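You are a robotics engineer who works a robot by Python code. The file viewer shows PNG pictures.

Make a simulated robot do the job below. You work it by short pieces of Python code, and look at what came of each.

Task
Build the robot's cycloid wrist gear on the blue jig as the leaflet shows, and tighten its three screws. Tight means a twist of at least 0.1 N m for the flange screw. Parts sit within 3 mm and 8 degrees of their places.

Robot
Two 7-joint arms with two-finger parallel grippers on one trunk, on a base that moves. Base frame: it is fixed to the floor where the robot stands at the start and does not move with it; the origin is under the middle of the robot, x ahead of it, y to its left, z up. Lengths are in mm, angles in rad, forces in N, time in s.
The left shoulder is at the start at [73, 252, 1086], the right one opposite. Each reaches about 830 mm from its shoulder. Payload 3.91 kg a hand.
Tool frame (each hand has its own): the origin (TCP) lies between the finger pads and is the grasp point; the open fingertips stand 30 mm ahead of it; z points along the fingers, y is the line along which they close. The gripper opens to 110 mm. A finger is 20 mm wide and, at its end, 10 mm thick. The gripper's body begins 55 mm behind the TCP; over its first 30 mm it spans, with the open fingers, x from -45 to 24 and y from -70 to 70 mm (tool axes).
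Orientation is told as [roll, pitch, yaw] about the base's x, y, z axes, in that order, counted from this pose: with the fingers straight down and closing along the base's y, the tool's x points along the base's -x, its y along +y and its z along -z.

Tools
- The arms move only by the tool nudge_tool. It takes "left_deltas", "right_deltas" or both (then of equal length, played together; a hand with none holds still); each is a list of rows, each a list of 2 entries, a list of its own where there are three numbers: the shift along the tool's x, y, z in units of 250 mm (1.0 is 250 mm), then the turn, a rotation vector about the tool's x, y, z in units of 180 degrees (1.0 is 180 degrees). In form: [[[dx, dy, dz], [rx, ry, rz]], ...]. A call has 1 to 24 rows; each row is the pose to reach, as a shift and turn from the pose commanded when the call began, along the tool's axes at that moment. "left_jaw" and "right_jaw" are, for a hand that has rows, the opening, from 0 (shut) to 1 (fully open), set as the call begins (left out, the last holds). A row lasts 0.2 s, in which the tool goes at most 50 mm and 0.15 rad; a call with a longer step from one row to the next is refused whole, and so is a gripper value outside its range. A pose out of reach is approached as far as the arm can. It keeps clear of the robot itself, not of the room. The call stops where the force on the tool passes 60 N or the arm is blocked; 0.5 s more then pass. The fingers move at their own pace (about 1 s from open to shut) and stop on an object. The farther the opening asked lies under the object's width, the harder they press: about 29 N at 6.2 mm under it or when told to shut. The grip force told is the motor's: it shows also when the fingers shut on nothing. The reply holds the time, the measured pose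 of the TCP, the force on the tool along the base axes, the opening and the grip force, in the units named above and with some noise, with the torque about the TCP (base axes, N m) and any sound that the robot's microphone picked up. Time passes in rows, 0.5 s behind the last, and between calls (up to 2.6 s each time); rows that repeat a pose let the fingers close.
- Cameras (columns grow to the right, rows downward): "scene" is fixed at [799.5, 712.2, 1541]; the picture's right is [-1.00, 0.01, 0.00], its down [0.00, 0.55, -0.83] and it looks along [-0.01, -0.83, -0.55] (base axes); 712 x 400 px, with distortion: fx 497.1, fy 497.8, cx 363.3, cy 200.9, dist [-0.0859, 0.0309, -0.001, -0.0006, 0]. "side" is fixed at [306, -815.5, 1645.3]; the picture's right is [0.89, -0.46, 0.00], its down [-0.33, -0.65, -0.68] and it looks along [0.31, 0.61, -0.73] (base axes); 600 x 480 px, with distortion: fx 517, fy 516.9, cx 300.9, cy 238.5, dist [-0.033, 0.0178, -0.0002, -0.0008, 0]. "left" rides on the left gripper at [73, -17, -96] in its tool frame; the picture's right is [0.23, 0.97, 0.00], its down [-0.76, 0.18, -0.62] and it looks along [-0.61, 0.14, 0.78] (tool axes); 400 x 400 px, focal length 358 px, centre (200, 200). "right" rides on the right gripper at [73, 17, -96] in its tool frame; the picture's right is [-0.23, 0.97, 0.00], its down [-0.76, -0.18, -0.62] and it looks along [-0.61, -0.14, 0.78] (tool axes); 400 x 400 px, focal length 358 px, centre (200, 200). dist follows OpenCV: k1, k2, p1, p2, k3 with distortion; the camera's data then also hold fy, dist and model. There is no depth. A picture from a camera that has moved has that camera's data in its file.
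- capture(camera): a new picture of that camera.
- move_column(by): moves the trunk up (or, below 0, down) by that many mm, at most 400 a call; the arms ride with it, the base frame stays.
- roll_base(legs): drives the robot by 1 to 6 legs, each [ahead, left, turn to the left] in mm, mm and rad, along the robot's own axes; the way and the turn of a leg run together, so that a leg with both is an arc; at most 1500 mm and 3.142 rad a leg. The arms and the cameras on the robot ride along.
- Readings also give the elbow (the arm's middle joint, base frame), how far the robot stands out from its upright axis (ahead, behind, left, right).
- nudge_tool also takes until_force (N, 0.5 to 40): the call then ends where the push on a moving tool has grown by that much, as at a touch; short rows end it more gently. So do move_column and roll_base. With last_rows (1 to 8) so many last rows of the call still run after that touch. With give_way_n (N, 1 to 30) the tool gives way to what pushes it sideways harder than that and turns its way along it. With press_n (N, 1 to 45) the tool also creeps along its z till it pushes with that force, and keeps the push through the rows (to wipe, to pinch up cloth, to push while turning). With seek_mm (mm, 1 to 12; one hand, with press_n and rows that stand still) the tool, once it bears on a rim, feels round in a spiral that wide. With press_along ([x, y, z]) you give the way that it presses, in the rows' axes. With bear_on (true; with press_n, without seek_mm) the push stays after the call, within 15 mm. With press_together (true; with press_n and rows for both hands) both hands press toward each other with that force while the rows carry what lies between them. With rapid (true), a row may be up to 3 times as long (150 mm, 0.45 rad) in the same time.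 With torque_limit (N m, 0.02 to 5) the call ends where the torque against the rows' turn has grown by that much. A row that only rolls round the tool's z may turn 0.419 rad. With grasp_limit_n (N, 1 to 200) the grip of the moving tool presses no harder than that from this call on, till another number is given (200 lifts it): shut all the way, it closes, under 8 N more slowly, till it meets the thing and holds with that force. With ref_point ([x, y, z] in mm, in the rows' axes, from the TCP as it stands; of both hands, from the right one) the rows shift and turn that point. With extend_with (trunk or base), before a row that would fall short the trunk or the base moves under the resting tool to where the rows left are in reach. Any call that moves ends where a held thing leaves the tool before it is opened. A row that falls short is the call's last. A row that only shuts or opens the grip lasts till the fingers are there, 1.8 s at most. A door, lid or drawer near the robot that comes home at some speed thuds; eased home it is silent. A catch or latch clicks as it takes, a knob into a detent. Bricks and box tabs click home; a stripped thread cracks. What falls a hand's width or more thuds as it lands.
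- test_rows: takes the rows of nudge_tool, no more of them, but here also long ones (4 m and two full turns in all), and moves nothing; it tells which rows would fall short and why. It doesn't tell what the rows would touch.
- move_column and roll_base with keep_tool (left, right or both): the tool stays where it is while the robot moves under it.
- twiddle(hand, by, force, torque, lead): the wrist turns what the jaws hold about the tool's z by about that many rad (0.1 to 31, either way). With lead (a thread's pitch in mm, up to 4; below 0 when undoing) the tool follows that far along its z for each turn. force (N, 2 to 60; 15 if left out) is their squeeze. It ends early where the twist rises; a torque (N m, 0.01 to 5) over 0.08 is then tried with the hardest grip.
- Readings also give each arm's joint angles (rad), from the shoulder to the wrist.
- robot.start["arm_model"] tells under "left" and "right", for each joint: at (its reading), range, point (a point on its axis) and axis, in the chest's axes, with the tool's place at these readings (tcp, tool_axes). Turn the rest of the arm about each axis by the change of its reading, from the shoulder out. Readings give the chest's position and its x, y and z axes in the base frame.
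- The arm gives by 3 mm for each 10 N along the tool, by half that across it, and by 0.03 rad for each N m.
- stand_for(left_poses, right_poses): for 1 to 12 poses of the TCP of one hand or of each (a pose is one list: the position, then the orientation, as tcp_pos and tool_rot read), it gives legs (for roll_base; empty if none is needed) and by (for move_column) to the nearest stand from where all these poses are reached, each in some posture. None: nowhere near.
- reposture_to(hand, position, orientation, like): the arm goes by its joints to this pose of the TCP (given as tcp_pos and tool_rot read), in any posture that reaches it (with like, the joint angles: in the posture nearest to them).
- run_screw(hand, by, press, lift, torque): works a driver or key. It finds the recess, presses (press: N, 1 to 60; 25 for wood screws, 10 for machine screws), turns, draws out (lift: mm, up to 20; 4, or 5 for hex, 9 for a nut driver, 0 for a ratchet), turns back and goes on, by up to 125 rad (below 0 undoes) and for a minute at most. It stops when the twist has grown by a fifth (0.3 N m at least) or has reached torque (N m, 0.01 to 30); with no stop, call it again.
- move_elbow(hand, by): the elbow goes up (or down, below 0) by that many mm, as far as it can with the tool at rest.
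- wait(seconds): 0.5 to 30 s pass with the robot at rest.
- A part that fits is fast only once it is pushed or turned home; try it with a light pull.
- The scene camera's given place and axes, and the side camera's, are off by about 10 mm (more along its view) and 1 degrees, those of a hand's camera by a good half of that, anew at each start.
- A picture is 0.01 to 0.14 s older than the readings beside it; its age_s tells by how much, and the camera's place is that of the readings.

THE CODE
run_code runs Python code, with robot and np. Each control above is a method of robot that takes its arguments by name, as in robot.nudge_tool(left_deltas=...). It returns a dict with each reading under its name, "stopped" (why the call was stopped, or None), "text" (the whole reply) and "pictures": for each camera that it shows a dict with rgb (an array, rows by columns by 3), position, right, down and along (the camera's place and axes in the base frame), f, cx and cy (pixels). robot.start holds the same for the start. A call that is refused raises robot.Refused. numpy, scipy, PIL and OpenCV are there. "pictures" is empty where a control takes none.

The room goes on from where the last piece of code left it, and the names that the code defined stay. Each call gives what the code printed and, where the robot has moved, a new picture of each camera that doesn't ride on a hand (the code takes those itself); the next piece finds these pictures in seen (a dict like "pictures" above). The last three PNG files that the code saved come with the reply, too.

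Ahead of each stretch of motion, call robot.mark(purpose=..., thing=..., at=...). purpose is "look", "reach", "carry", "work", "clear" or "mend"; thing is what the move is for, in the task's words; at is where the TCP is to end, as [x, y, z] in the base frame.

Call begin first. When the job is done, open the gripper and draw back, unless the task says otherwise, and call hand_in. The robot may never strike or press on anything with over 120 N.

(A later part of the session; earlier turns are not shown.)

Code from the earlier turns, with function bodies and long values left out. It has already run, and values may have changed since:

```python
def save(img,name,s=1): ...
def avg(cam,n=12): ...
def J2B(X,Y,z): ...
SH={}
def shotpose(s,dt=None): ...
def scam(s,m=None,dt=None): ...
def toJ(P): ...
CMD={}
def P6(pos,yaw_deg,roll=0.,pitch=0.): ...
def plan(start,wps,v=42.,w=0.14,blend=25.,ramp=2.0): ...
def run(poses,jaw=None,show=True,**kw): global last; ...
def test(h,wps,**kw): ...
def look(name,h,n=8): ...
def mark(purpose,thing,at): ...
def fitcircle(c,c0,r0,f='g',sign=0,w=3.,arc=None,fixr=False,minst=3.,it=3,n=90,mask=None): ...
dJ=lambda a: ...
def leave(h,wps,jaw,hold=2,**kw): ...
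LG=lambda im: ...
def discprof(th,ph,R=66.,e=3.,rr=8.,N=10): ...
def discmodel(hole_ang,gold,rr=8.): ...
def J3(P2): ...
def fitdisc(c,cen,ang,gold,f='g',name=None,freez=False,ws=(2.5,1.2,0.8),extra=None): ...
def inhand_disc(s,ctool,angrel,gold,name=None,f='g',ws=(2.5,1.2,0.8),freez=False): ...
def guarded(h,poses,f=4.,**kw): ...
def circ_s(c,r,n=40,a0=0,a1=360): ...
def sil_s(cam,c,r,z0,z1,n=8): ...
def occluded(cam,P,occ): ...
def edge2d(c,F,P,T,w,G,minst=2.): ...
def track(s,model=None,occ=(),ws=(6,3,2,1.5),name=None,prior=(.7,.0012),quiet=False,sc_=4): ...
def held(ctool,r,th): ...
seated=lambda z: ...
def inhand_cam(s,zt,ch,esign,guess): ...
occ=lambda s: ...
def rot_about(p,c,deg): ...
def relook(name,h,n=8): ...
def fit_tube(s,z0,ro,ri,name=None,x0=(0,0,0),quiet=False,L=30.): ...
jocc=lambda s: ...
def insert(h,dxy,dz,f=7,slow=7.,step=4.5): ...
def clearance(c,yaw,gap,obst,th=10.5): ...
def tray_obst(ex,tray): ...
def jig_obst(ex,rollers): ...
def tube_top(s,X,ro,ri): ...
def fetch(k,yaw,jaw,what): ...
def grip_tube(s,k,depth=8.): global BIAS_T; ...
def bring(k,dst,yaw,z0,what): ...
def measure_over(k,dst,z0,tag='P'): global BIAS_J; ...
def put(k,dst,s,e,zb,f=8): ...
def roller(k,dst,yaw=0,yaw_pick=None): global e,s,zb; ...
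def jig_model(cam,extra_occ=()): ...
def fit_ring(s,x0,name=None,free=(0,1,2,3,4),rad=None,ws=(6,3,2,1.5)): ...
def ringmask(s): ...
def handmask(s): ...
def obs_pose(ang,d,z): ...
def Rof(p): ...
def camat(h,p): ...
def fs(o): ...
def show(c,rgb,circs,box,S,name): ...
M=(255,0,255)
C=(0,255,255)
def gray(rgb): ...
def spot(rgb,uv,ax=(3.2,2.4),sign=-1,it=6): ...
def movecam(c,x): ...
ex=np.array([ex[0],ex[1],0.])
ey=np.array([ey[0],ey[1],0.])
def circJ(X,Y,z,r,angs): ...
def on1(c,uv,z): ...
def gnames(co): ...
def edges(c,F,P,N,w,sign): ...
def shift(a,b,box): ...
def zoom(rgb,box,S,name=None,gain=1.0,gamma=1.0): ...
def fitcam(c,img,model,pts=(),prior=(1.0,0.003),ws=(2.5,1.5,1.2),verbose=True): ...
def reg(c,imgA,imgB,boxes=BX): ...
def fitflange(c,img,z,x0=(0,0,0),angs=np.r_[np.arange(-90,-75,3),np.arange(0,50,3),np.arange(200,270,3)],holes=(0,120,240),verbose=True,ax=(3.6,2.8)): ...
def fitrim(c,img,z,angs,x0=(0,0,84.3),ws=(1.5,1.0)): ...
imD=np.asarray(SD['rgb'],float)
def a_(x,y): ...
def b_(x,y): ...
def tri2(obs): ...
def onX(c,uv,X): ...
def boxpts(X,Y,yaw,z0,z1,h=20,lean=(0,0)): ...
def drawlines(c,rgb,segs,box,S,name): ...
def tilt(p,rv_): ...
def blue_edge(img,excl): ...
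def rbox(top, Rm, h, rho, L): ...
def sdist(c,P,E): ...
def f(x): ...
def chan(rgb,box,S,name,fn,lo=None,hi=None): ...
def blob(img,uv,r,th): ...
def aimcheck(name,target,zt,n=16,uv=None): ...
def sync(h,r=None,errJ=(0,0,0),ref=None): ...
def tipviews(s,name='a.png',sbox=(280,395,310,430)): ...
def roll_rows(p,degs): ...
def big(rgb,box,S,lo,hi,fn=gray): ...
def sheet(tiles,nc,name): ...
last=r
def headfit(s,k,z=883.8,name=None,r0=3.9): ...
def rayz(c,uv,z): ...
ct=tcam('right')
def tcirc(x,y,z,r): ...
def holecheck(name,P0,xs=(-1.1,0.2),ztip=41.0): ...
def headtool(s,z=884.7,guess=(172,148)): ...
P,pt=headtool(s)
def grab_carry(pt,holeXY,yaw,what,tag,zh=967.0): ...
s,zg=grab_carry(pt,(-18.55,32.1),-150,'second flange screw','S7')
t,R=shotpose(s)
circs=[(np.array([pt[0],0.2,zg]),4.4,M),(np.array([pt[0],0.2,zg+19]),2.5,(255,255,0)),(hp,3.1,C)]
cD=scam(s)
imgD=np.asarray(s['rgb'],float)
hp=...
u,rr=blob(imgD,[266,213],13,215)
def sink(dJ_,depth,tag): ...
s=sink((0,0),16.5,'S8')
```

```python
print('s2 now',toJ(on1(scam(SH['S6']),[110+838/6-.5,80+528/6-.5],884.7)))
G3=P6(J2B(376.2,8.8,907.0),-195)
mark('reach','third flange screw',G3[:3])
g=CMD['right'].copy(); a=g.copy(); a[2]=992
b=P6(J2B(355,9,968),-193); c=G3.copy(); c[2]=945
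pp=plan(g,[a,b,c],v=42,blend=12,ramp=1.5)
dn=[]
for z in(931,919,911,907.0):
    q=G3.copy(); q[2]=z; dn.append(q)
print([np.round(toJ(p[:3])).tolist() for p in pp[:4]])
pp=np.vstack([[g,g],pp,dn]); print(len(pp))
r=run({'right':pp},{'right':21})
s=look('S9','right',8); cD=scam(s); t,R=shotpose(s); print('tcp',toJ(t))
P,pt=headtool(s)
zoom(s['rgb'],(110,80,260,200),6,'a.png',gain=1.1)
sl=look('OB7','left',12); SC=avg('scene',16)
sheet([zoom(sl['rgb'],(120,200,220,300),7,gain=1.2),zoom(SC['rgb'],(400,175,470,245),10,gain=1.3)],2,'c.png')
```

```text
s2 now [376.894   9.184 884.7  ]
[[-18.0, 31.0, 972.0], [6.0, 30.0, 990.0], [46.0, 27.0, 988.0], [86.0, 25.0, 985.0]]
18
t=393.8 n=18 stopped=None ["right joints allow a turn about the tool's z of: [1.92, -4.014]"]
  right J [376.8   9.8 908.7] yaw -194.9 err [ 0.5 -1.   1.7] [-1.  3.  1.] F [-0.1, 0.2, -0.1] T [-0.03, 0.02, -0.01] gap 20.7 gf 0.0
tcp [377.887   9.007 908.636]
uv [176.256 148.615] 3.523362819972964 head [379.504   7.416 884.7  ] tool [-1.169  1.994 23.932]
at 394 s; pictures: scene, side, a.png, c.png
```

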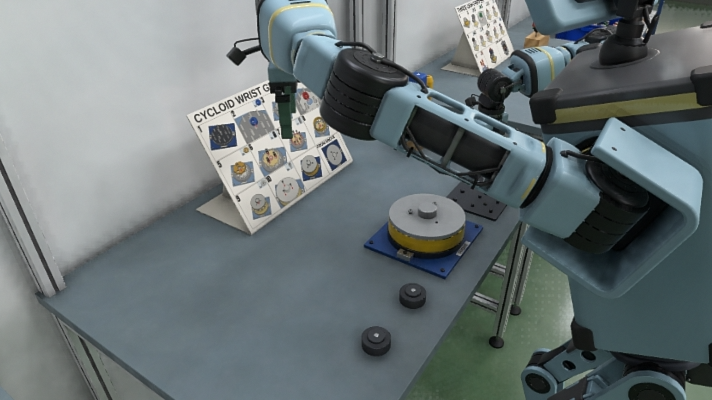

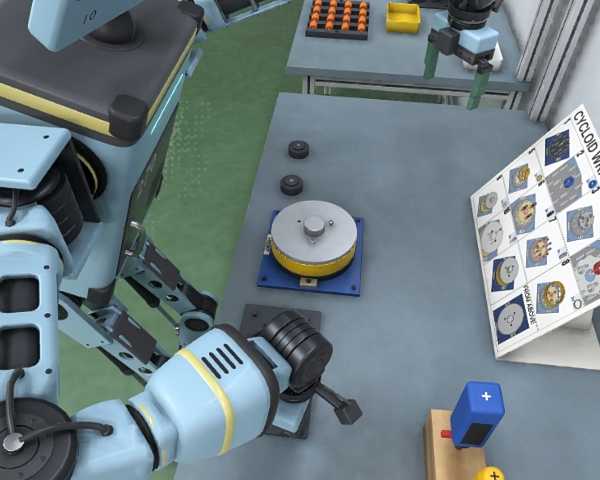

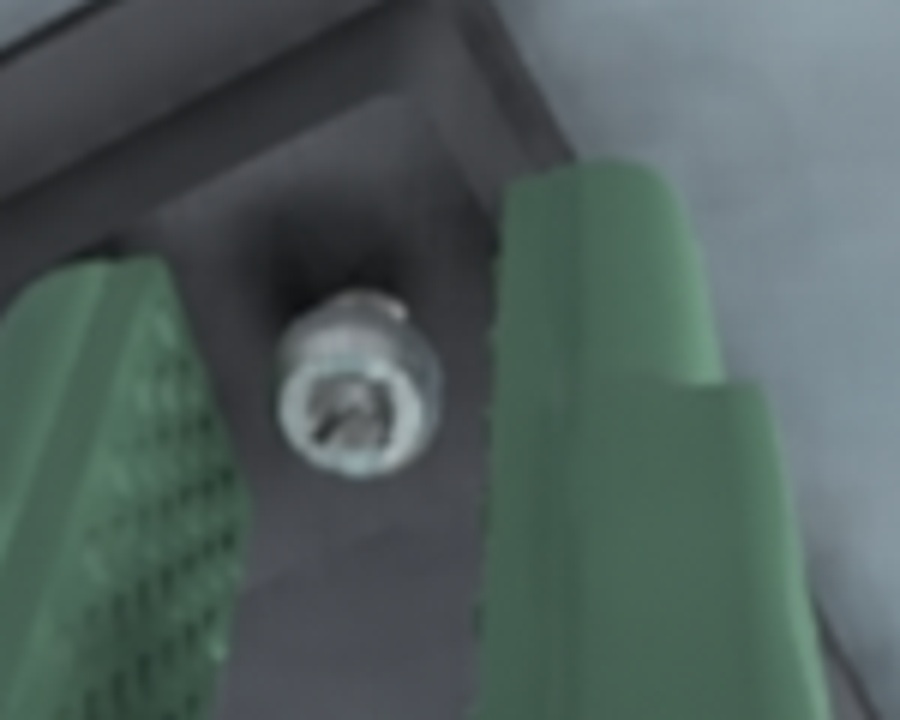

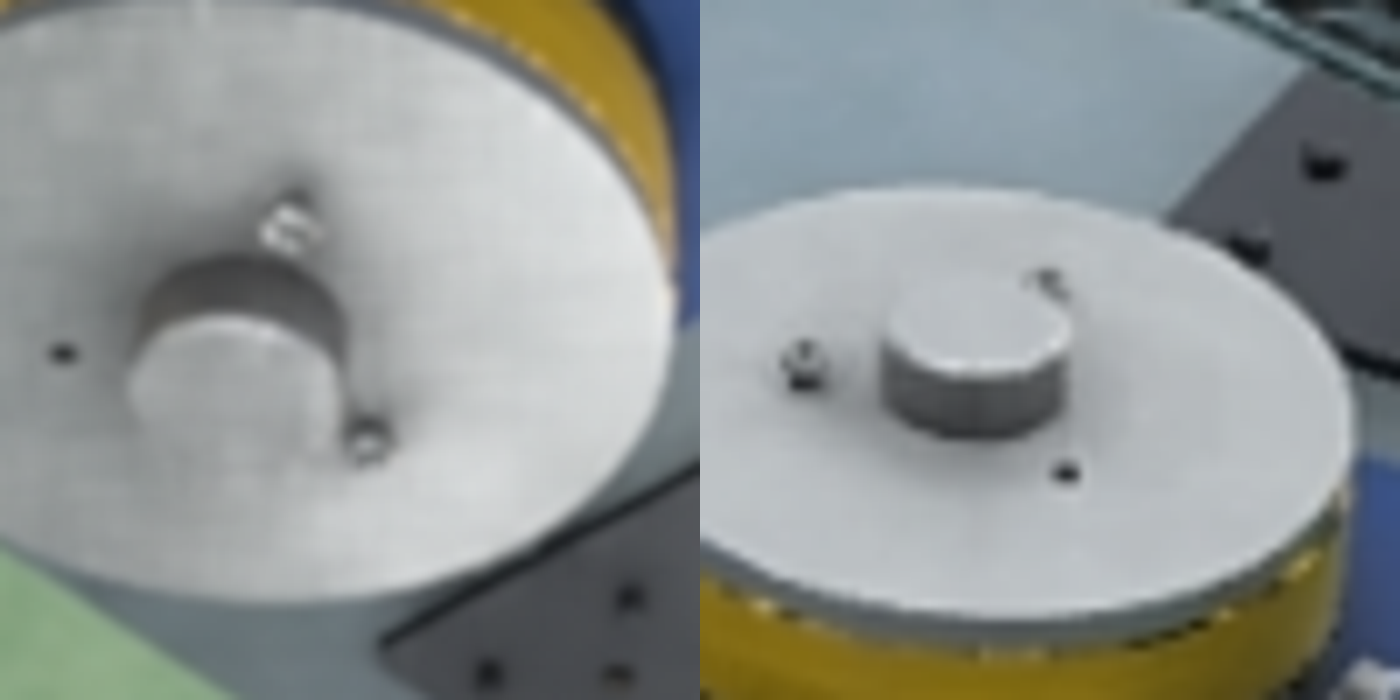

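```python
pt=rayz(ct,[168.2,148.7],23.9); print(pt)
s,zg=grab_carry(pt,(-18.55,-32.1),-210,'third flange screw','S10',zh=966.5)
save(s['rgb'],'a.png',2)
t,R=shotpose(s); hp=R.T@(np.array(J2B(-17.6,-33,917.4))-t); print('hole expected in tool',hp)
circs=[(np.array([pt[0],0.2,zg]),4.4,M),(np.array([pt[0],0.2,zg+19]),2.5,(255,255,0)),(hp,3.1,C)]
show(ct,np.clip(np.asarray(s['rgb'])*1.5,0,255),circs,(152,98,196,170),12,'b.png')
```

```text
[-0.538 -0.972 23.9  ]
t=394.3 n=2 stopped=None ["right joints allow a turn about the tool's z of: [1.92, -4.014]"]
  right J [376.7   9.4 907.6] yaw -194.9 err [-0.1 -1.1  1.7] [-1.  3.  1.] F [-0.5, 0.0, 1.1] T [-0.02, -0.01, 0.0] gap 9.6 gf 29.2
grip tcp [376.931   8.452 907.9  ]
t=398.2 n=18 stopped=None ["right joints allow a turn about the tool's z of: [0.698, -5.236]"]
  right J [-19.6 -31.3 966.2] yaw -209.8 err [ 1.6  0.9 -0.3] [-1.  2.  4.] F [0.6, -0.1, -0.3] T [-0.01, 0.01, 0.02] gap 9.5 gf 28.9
tcp [-18.918 -32.42  966.119] head top in tool z 23.199658775732132
hole expected in tool [ 0.041  1.436 48.719]
at 398 s; pictures: scene, side, a.png, b.png
```

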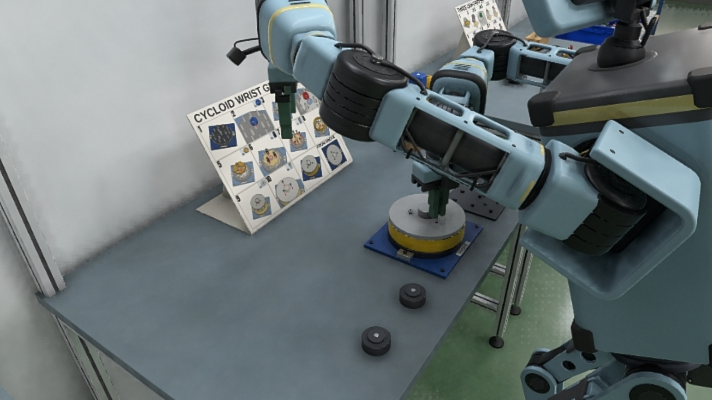

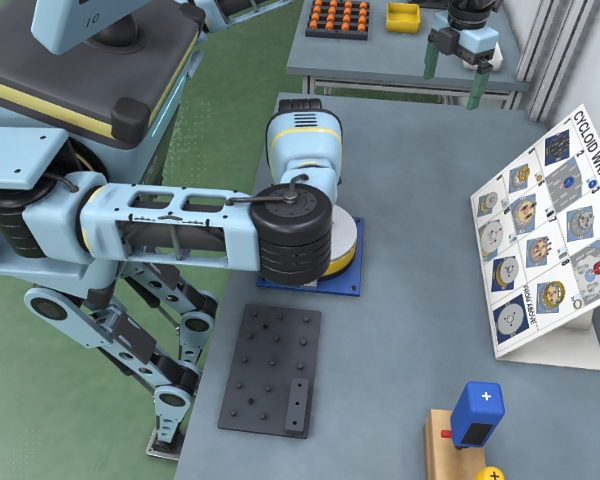

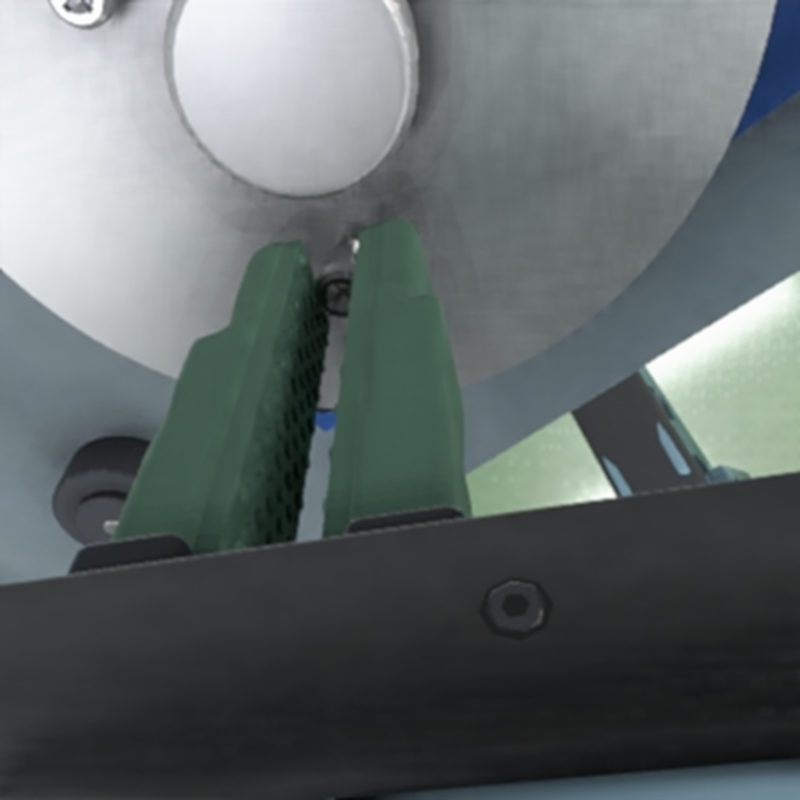

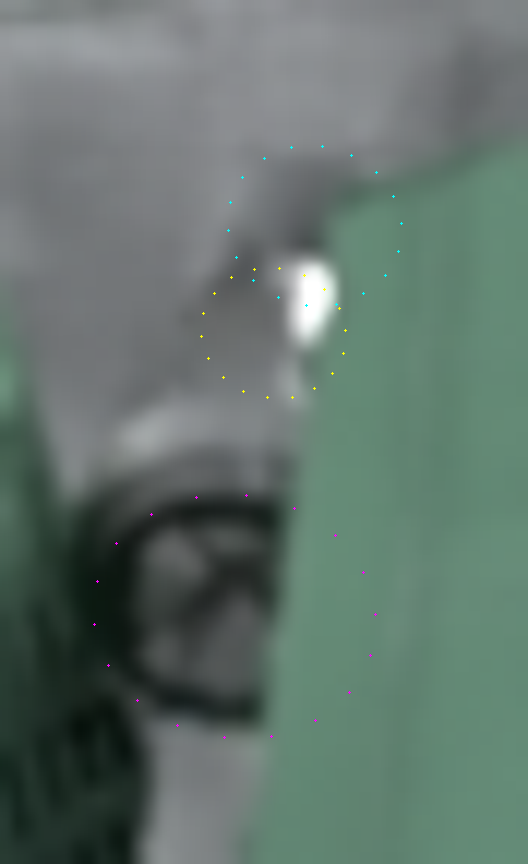

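```python
s=look('S10h','right',40); t,R=shotpose(s); cD=scam(s); imgD=np.asarray(s['rgb'],float)
A=chan(imgD,(160,104,190,140),22,None,gray,55,115); A.save('a.png')
print(fitrim(cD,imgD,917.4,np.r_[np.arange(170,215,2),np.arange(268,345,2)],(1,-1,84.2),ws=(4,2,1.2)))
print('knob',fs(fitcircle(cD,J2B(1,-1,933.4),20,w=2.5,arc=(150,330))))
print('tcp',toJ(t))
```

```text
(array([ 0.15, -1.11, 83.89]), np.int64(43), np.float64(0.05))
Traceback (most recent call last):
  File "code128", line 4, in <module>
    print('knob',fs(fitcircle(cD,J2B(1,-1,933.4),20,w=2.5,arc=(150,330))))
                    ~~~~~~~~~^^^^^^^^^^^^^^^^^^^^^^^^^^^^^^^^^^^^^^^^^^^
  File "code14", line 19, in fitcircle
    a=np.linspace(0,2*np.pi,n,endpoint=False) if arc is None else np.radians(np.concatenate([np.arange(a0,a1,360/n) for a0,a1 in arc]))
                                                                                                                        ^^^^^
TypeError: cannot unpack non-iterable int object
at 398 s; pictures: a.png
```

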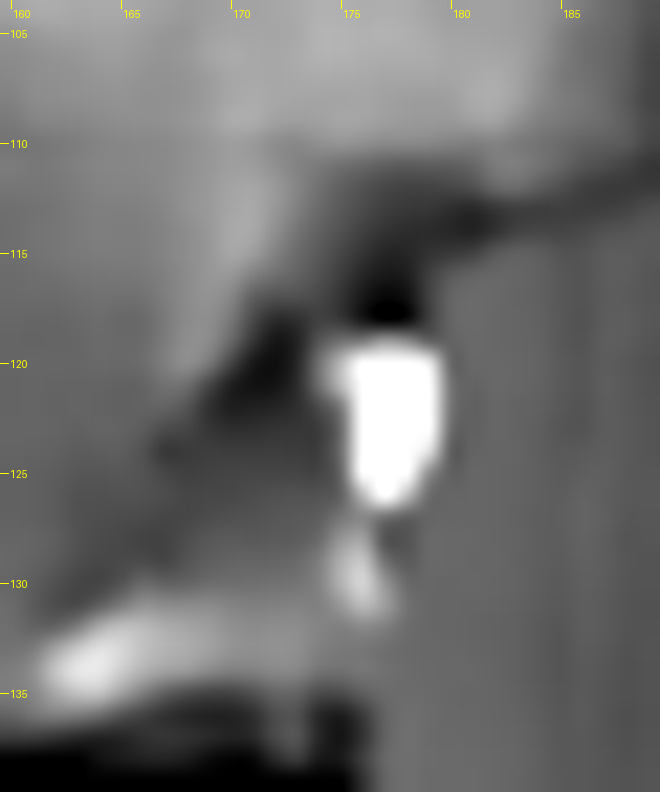

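```python
s=sink((0.5,-0.6),16.8,'S11')
```

```text
t=400.2 n=8 stopped=None ["right joints allow a turn about the tool's z of: [0.698, -5.236]"]
  right J [-18.5 -31.8 948.6] yaw -209.7 err [ 1.3  0.3 -1.1] [-3.  4.  6.] F [4.0, 0.1, -0.3] T [0.03, -0.07, 0.01] gap 9.6 gf 29.0
tcp [-18.157 -32.617 948.578]
at 400 s; pictures: scene, side, a.png
```

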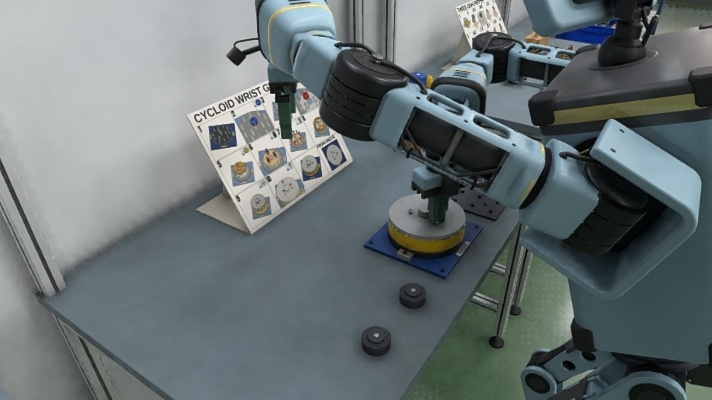

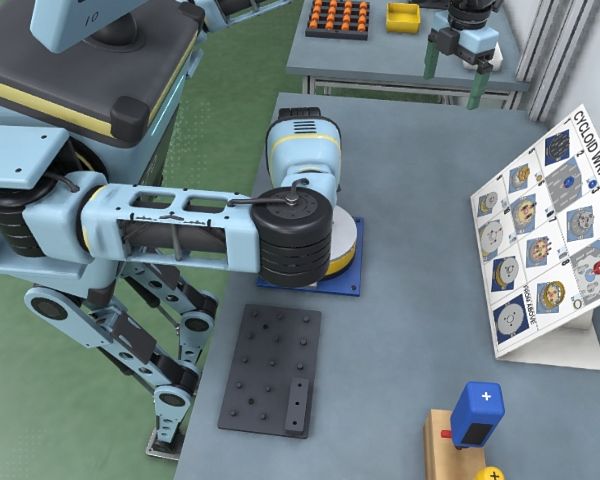

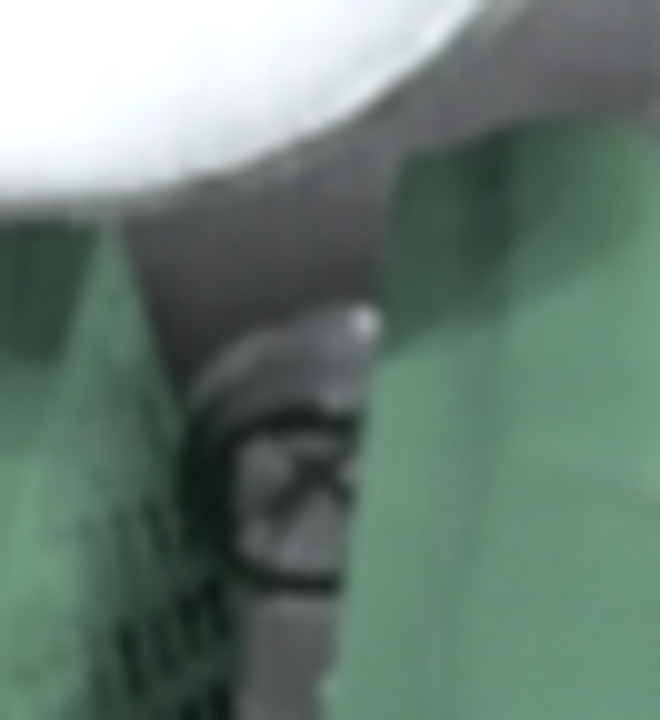

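```python
SD=avg('side',16); imD2=np.asarray(SD['rgb'],float)
print('top shift px',shift(imD,imD2,(478,386,498,406)),'bar',shift(imD,imD2,(438,426,456,442)),'block',shift(imD,imD2,(420,402,445,424)))
sheet([zoom(imD,(405,365,535,480),5),zoom(imD2,(405,365,535,480),5)],2,'a.png')
```

```text
top shift px [-1.993 -0.068] bar [-0.771  0.058] block [-0.561 -0.116]
at 400 s; pictures: a.png
```

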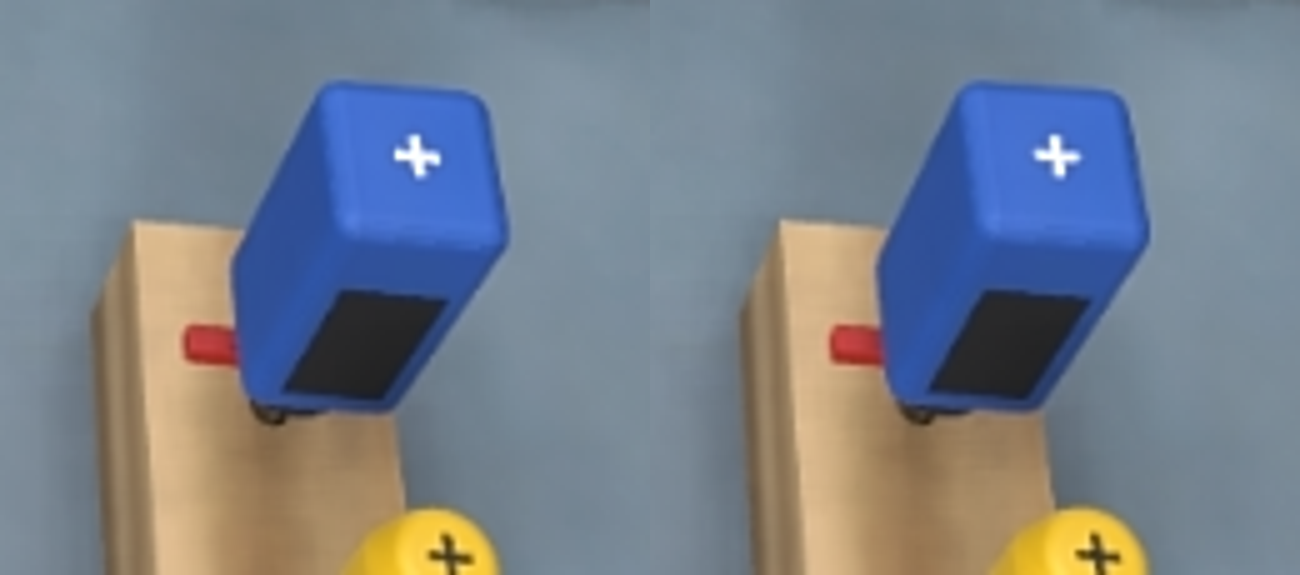

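```python
GD2=tilt(P6(J2B(402.0,243.2,1034.0),-178.6),np.radians(1.3)*ex)
mark('reach','electric driver for the screws',GD2[:3])
g=CMD['right'].copy(); a=g.copy(); a[2]=1000
b=P6(J2B(290,172,1125),-187); c=GD2.copy(); c[:3]=J2B(402,241.3,1128)
pp=plan(g,[a,b,c],v=44,blend=14,ramp=1.5)
dn=[]
for z in(1112,1088,1064,1046,1037,1034):
    q=GD2.copy(); q[2]=z; q[:3]-=(z-1034)*0.02*ey; dn.append(q)
pp=np.vstack([[g,g],pp,dn]); print(len(pp)); print([np.round(toJ(p[:3])).tolist() for p in pp])
test('right',[a,b,c,GD2])
```

```text
22
[[-18.0, -33.0, 950.0], [-18.0, -33.0, 950.0], [-18.0, -33.0, 972.0], [-3.0, -23.0, 1006.0], [32.0, 0.0, 1020.0], [66.0, 23.0, 1034.0], [101.0, 46.0, 1048.0], [135.0, 69.0, 1062.0], [170.0, 92.0, 1076.0], [204.0, 115.0, 1090.0], [239.0, 138.0, 1104.0], [273.0, 161.0, 1118.0], [309.0, 184.0, 1126.0], [346.0, 207.0, 1127.0], [383.0, 230.0, 1128.0], [402.0, 241.0, 1128.0], [402.0, 242.0, 1112.0], [402.0, 242.0, 1088.0], [402.0, 243.0, 1064.0], [402.0, 243.0, 1046.0], [402.0, 243.0, 1037.0], [402.0, 243.0, 1034.0]]
test: 18 every row is in reach
at 400 s; pictures: scene, side
```

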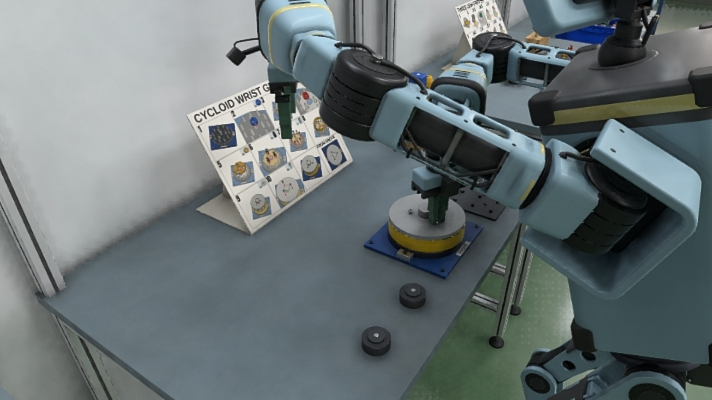

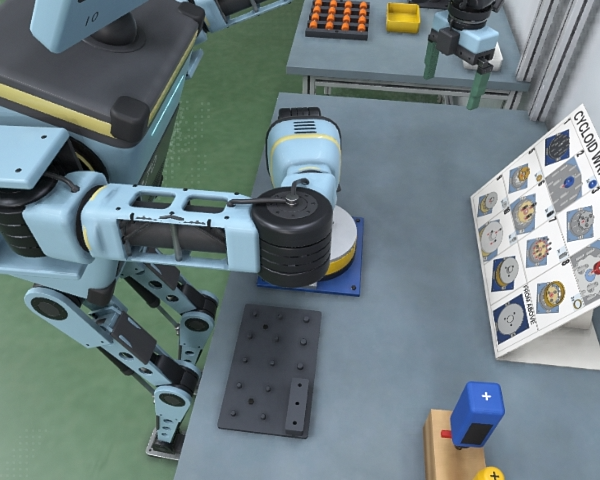

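```python
q=pp[15].copy(); q[2]=1123
q0_=pp[15].copy(); q0_[:3]=J2B(398.5,239,1128); pp[15]=q0_
pp2=np.insert(pp,16,q,0)
r=run({'right':pp2},{'right':66})
s=look('E1','right',8); t,R=shotpose(s); print('tcp',toJ(t),'z axis',R[:,2]@ex,R[:,2]@ey)
A=zoom(SH['D1']['rgb'],(30,20,290,300),3); B=zoom(s['rgb'],(30,20,290,300),3); sheet([A,B],2,'a.png')
for bx in[(158,46,184,68),(120,66,140,90),(205,52,225,75),(44,235,66,265)]: print(bx,shift(SH['D1']['rgb'],s['rgb'],bx))
sl=look('OB8','left',12); SC=avg('scene',16); SC_loose=SC
sheet([zoom(sl['rgb'],(120,200,220,300),7,gain=1.2),zoom(SC['rgb'],(400,175,470,245),10,gain=1.3)],2,'c.png')
```

```text
t=405.7 n=23 stopped=None ["right joints allow a turn about the tool's z of: [2.618, -3.142]"]
  right J [ 403.   242.3 1035.7] yaw -178.4 err [-1.3 -0.3  1.7] [-1. -1.  3.] F [0.0, 0.2, 0.3] T [0.02, 0.02, 0.01] gap 66.1 gf 0.0
tcp [ 403.06   241.455 1035.756] z axis -0.00025214875591048156 0.021998846288935062
(158, 46, 184, 68) [-4.162 -7.055]
(120, 66, 140, 90) [-4.143 -6.796]
(205, 52, 225, 75) [-5.362 -7.943]
(44, 235, 66, 265) [ 0.377 -8.858]
at 406 s; pictures: scene, side, a.png, c.png
```

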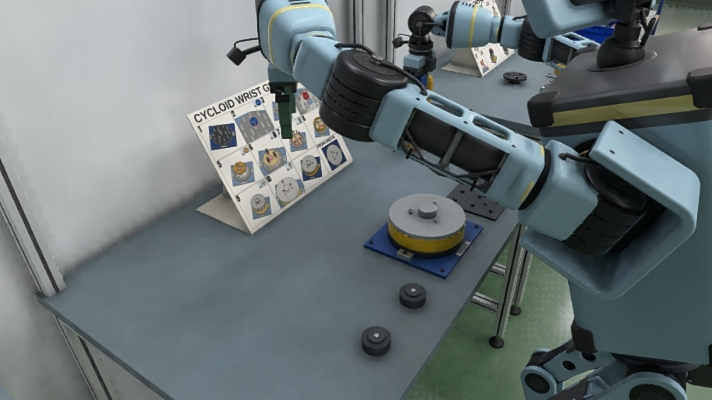

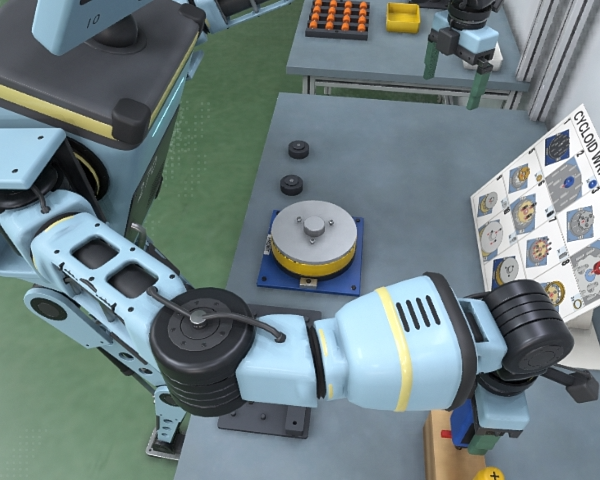

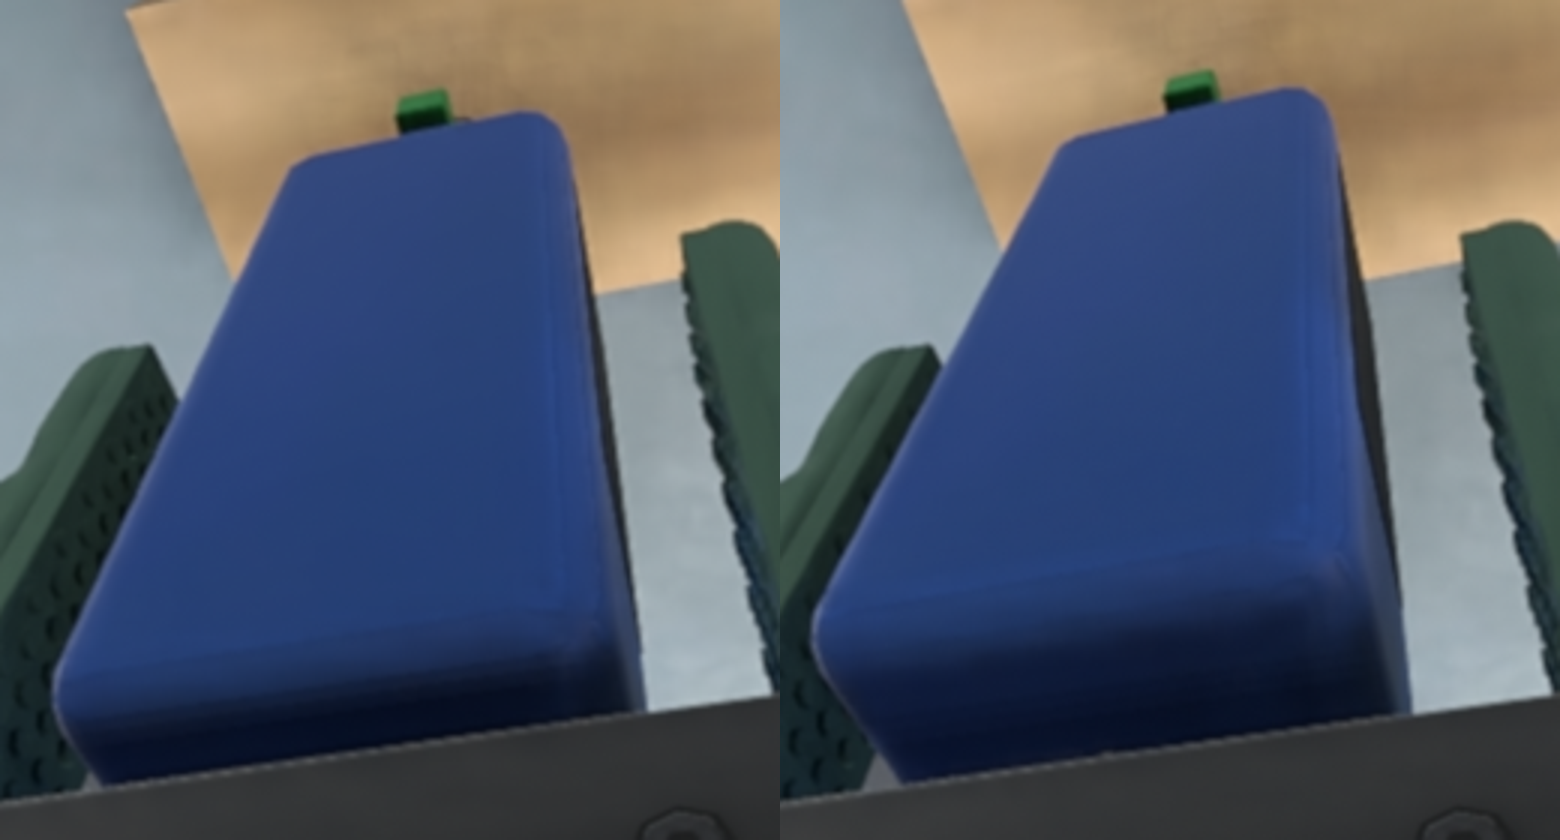

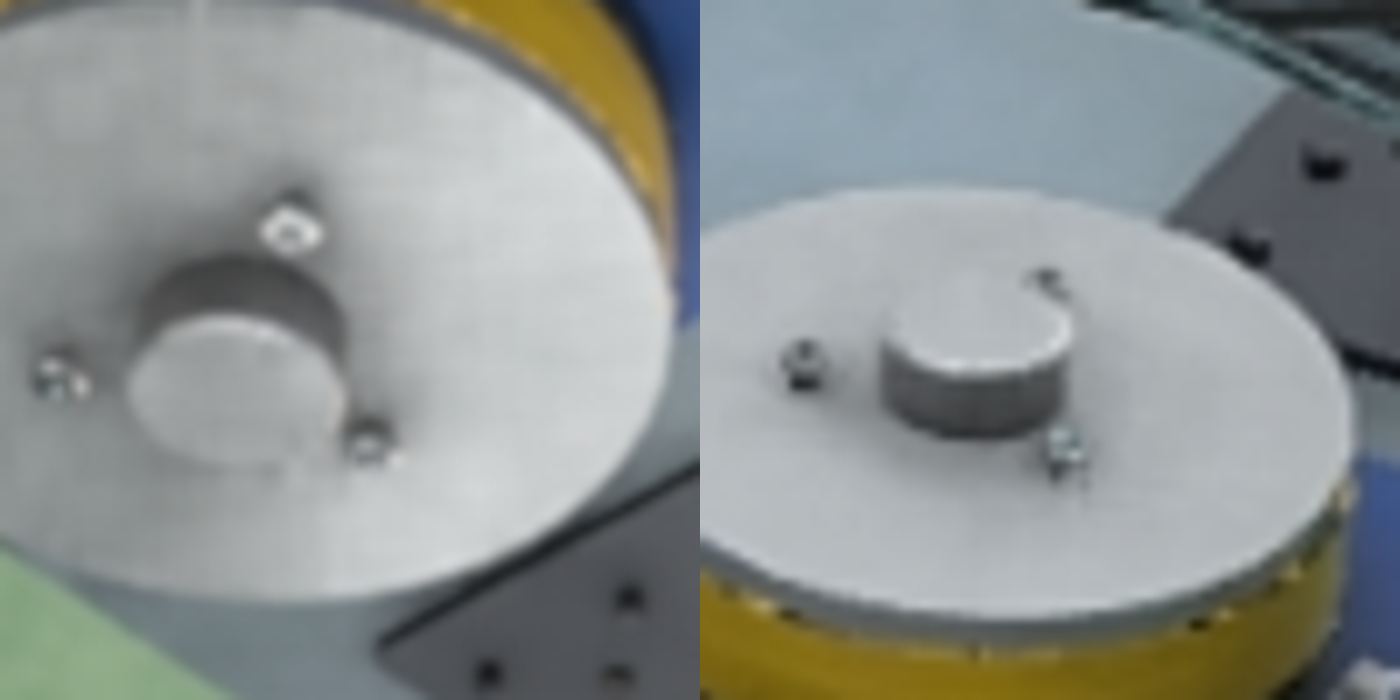

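```python
p=CMD['right'].copy(); p[:3]+=1.8*ey-0.4*ex; p[2]-=2.2
r=run({'right':np.array([p]*4)},{'right':0})
s=look('E2','right',8); t,R=shotpose(s); print('tcp',toJ(t),'z axis',R[:,2]@ex,R[:,2]@ey)
GRIP2_CMD=CMD['right'].copy(); GRIP2_T,GRIP2_R=t.copy(),R.copy(); GRIP2_READ=np.r_[last['right_tcp_pos'],last['right_tool_rot']]
A=zoom(SH['D2']['rgb'],(30,20,290,300),3); B=zoom(s['rgb'],(30,20,290,300),3); sheet([A,B],2,'a.png')
for bx in[(156,44,182,66),(118,64,140,88),(205,50,225,75)]: print(bx,shift(SH['D2']['rgb'],s['rgb'],bx))
```

```text
t=406.6 n=4 stopped=None ['left_mean force: [0.0, -0.05, -0.15]', 'right_mean force: [-0.13, -0.4, 0.85]', "right joints allow a turn about the tool's z of: [2.618, -3.142]"]
  right J [ 401.5  245.  1033.8] yaw -178.3 err [0.1 0.1 2. ] [ 3. -3.  5.] F [-0.6, 0.3, 0.4] T [-0.03, 0.03, 0.0] gap 42.0 gf 28.8
tcp [ 401.284  243.96  1033.774] z axis 0.002773986084991911 0.02085722275087285
(156, 44, 182, 66) [0.209 1.474]
(118, 64, 140, 88) [0.729 1.473]
(205, 50, 225, 75) [-0.233  1.097]
at 407 s; pictures: scene, side, a.png
```

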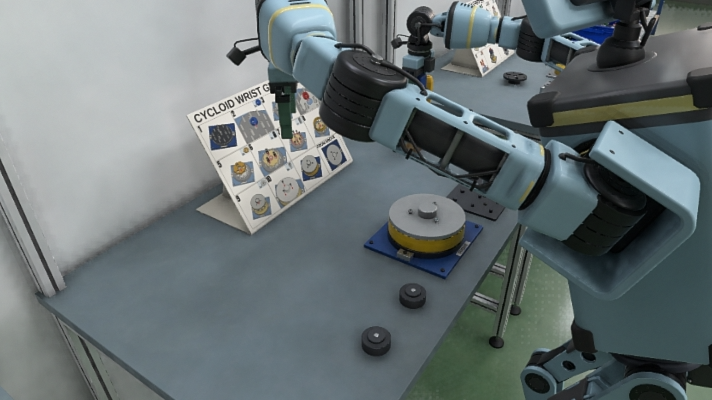

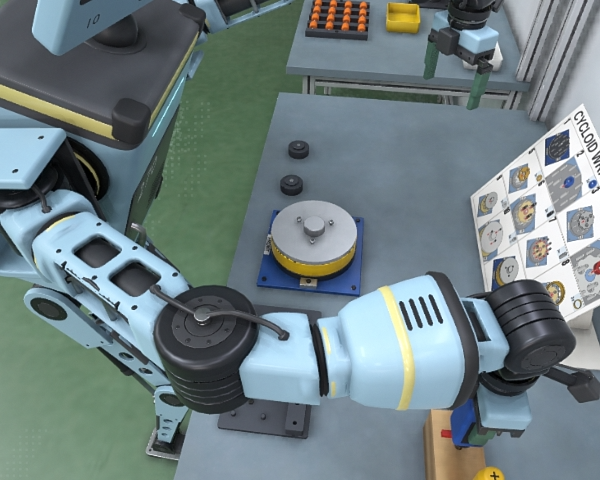

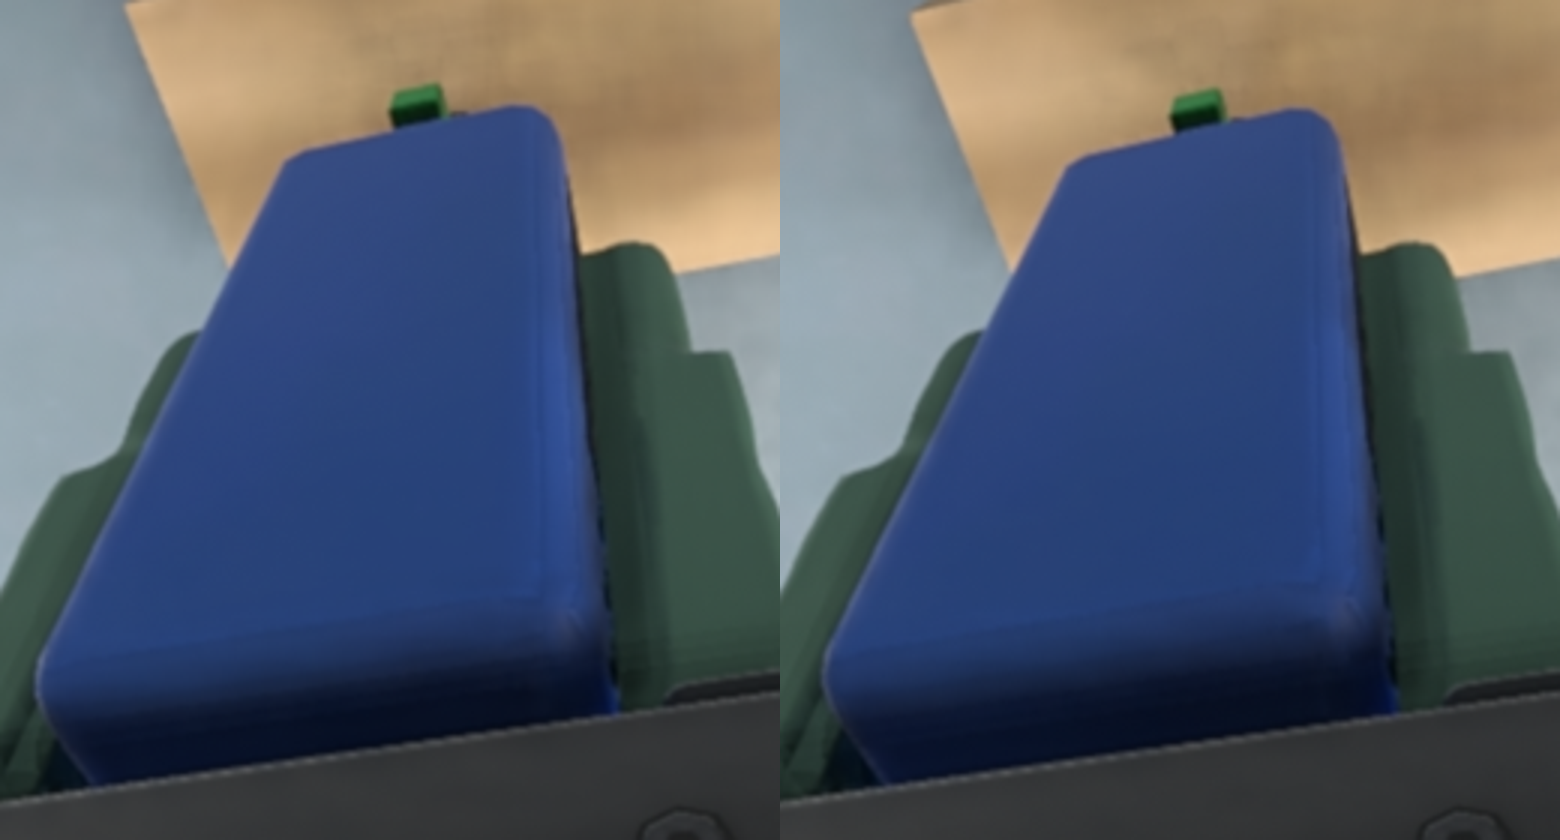

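```python
TIPT=np.array([-1.5,0.4,177.0])
V0=P6(J2B(37.8,1.3,1110),-180)
mark('carry','electric driver to the first flange screw',V0[:3])
g=CMD['right'].copy(); lift=[]
for dz in(8,24,46,70,90):
    p=g.copy(); p[2]+=dz; p[:3]-=0.02*dz*ey; lift.append(p)
a=lift[-1].copy(); a[2]+=13; a[:3]-=8*ey+8*ex
b=P6(J2B(150,78,1138),-180); c=V0.copy(); c[2]=1132
dn=[]
for z in(1121,1113.5,1110):
    q=V0.copy(); q[2]=z; dn.append(q)
pp=np.vstack([lift,[a],plan(a,[b,c],v=40,blend=25,ramp=1.5),dn]); print(len(pp))
r=run({'right':pp})
def screwaim(tag,XY,zh=926.0,n=16):
    s=look(tag,'right',n); c=scam(s); t,R=shotpose(s)
    tip=t+R@TIPT; print('tcp',toJ(t),'tip',toJ(tip),'z axis',np.array([R[:,2]@ex,R[:,2]@ey]))
    P=np.array(J2B(XY[0],XY[1],zh)); under=tip.copy(); under[2]=zh
    circs=[(P,4.4,M),(under,4.4,(255,255,0)),(tip,2.9,C)]
    A=show(c,s['rgb'],circs,(166,14,208,62),16,'a.png')
    sl=look(tag+'l','left',8); SC=avg('scene',12)
    sheet([zoom(sl['rgb'],(120,210,210,300),7,gain=1.2),zoom(SC['rgb'],(400,175,463,238),10,gain=1.3)],2,'c.png')
    return s,c,t,R
s,cD,t,R=screwaim('V0',(37.8,-0.8)); save(s['rgb'],'b.png',2)
```

```text
21
t=411.2 n=21 stopped=None ["right joints allow a turn about the tool's z of: [1.92, -4.538]"]
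  right J [  37.4    2.4 1109.7] yaw -180.1 err [ 1.2 -0.3 -0.3] [-3.  4. -2.] F [0.9, 0.7, -3.3] T [0.0, 0.0, 0.0] gap 42.0 gf 28.8
tcp [  37.55     1.494 1109.939] tip [ 37.398   0.661 932.935] z axis [-0.003  0.004]
at 411 s; pictures: scene, side, a.png, c.png, b.png
```

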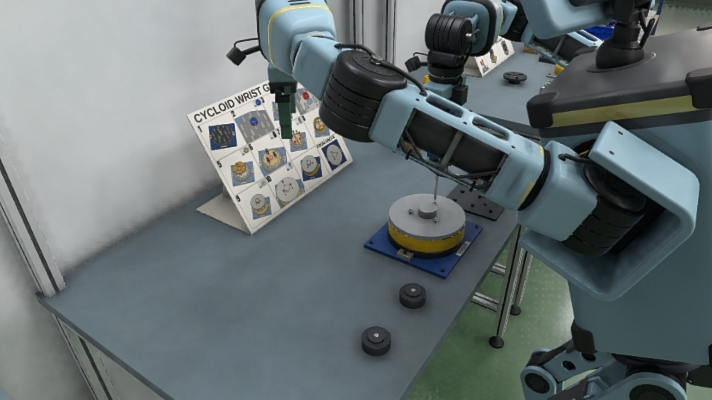

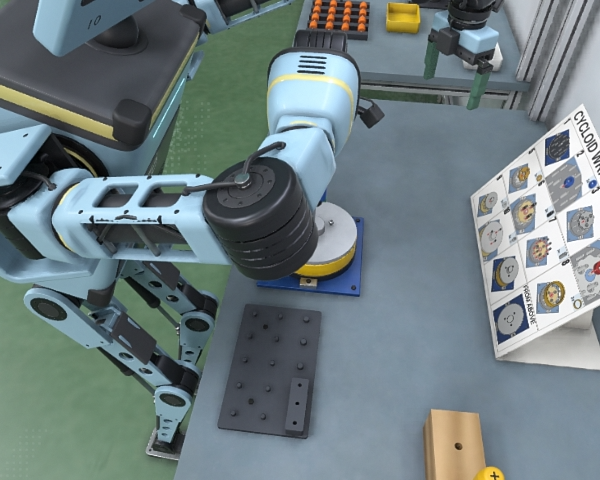

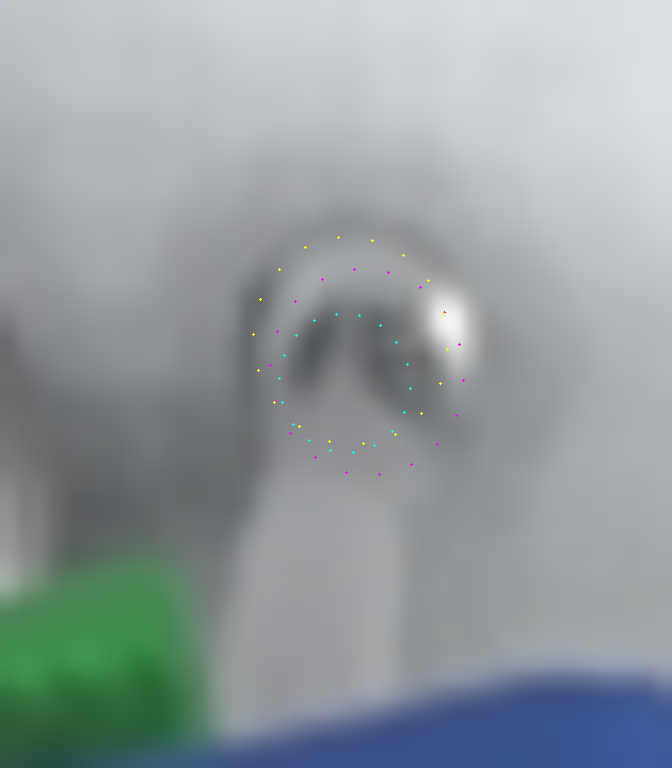

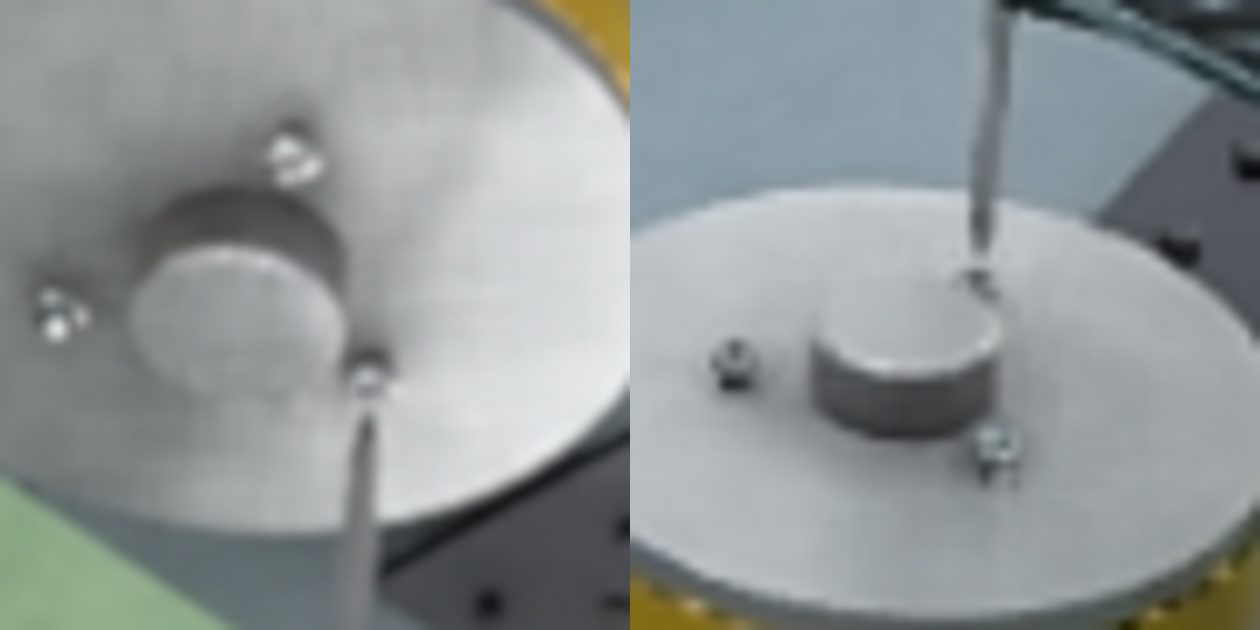

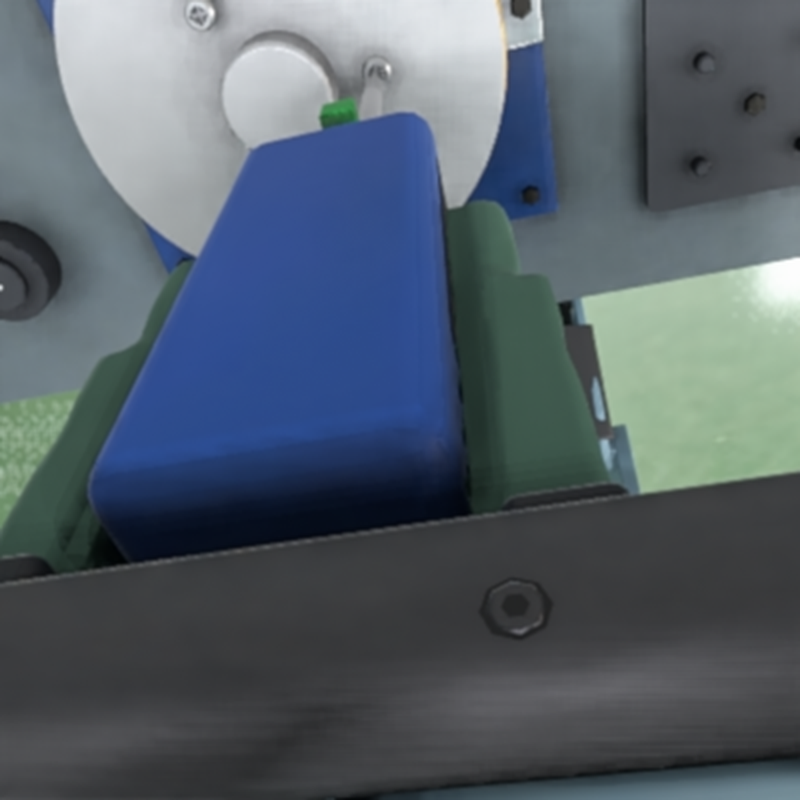

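```python
mark('work','first flange screw',J2B(37.6,1,1097))
PRE=CMD['right'].copy(); PREREAD=np.r_[last['right_tcp_pos'],last['right_tool_rot']]
def brief(r): print('\n'.join(l for l in r['text'].split('\n') if not l.startswith(('left','chest','stands','robot x','trunk','right_elbow'))))
try:
    r=robot.run_screw(hand='right',by=70,press=12,lift=8,torque=0.25); last=r; brief(r)
except robot.Refused as e: print('refused',e)
s,cD,t,R=screwaim('V1',(37.8,-0.8),zh=921.4); save(s['rgb'],'b.png',2)
```

```text
time_s: 458.3
right_tcp_pos: [633.5, -229.2, 1084.2]
right_tool_rot: [-0.005, 0.011, 2.559]
right_force: [0.5, 0.3, -8.6]
right_wrist_torque: [0.05, -0.04, 0.03]
right_finger_gap: 41.9
right_gripper_force: 28.9
right_joint angles: [2.197, 0.318, -1.571, 1.908, -1.33, 1.56, 1.592]
turned: 0.0
stopped: the bit climbs out: the screw is home, or wants a harder push
tcp [  38.031   -0.656 1083.97 ] tip [ 37.469  -0.317 906.965] z axis [-0.005  0.01 ]
at 458 s; pictures: scene, side, a.png, c.png, b.png
```

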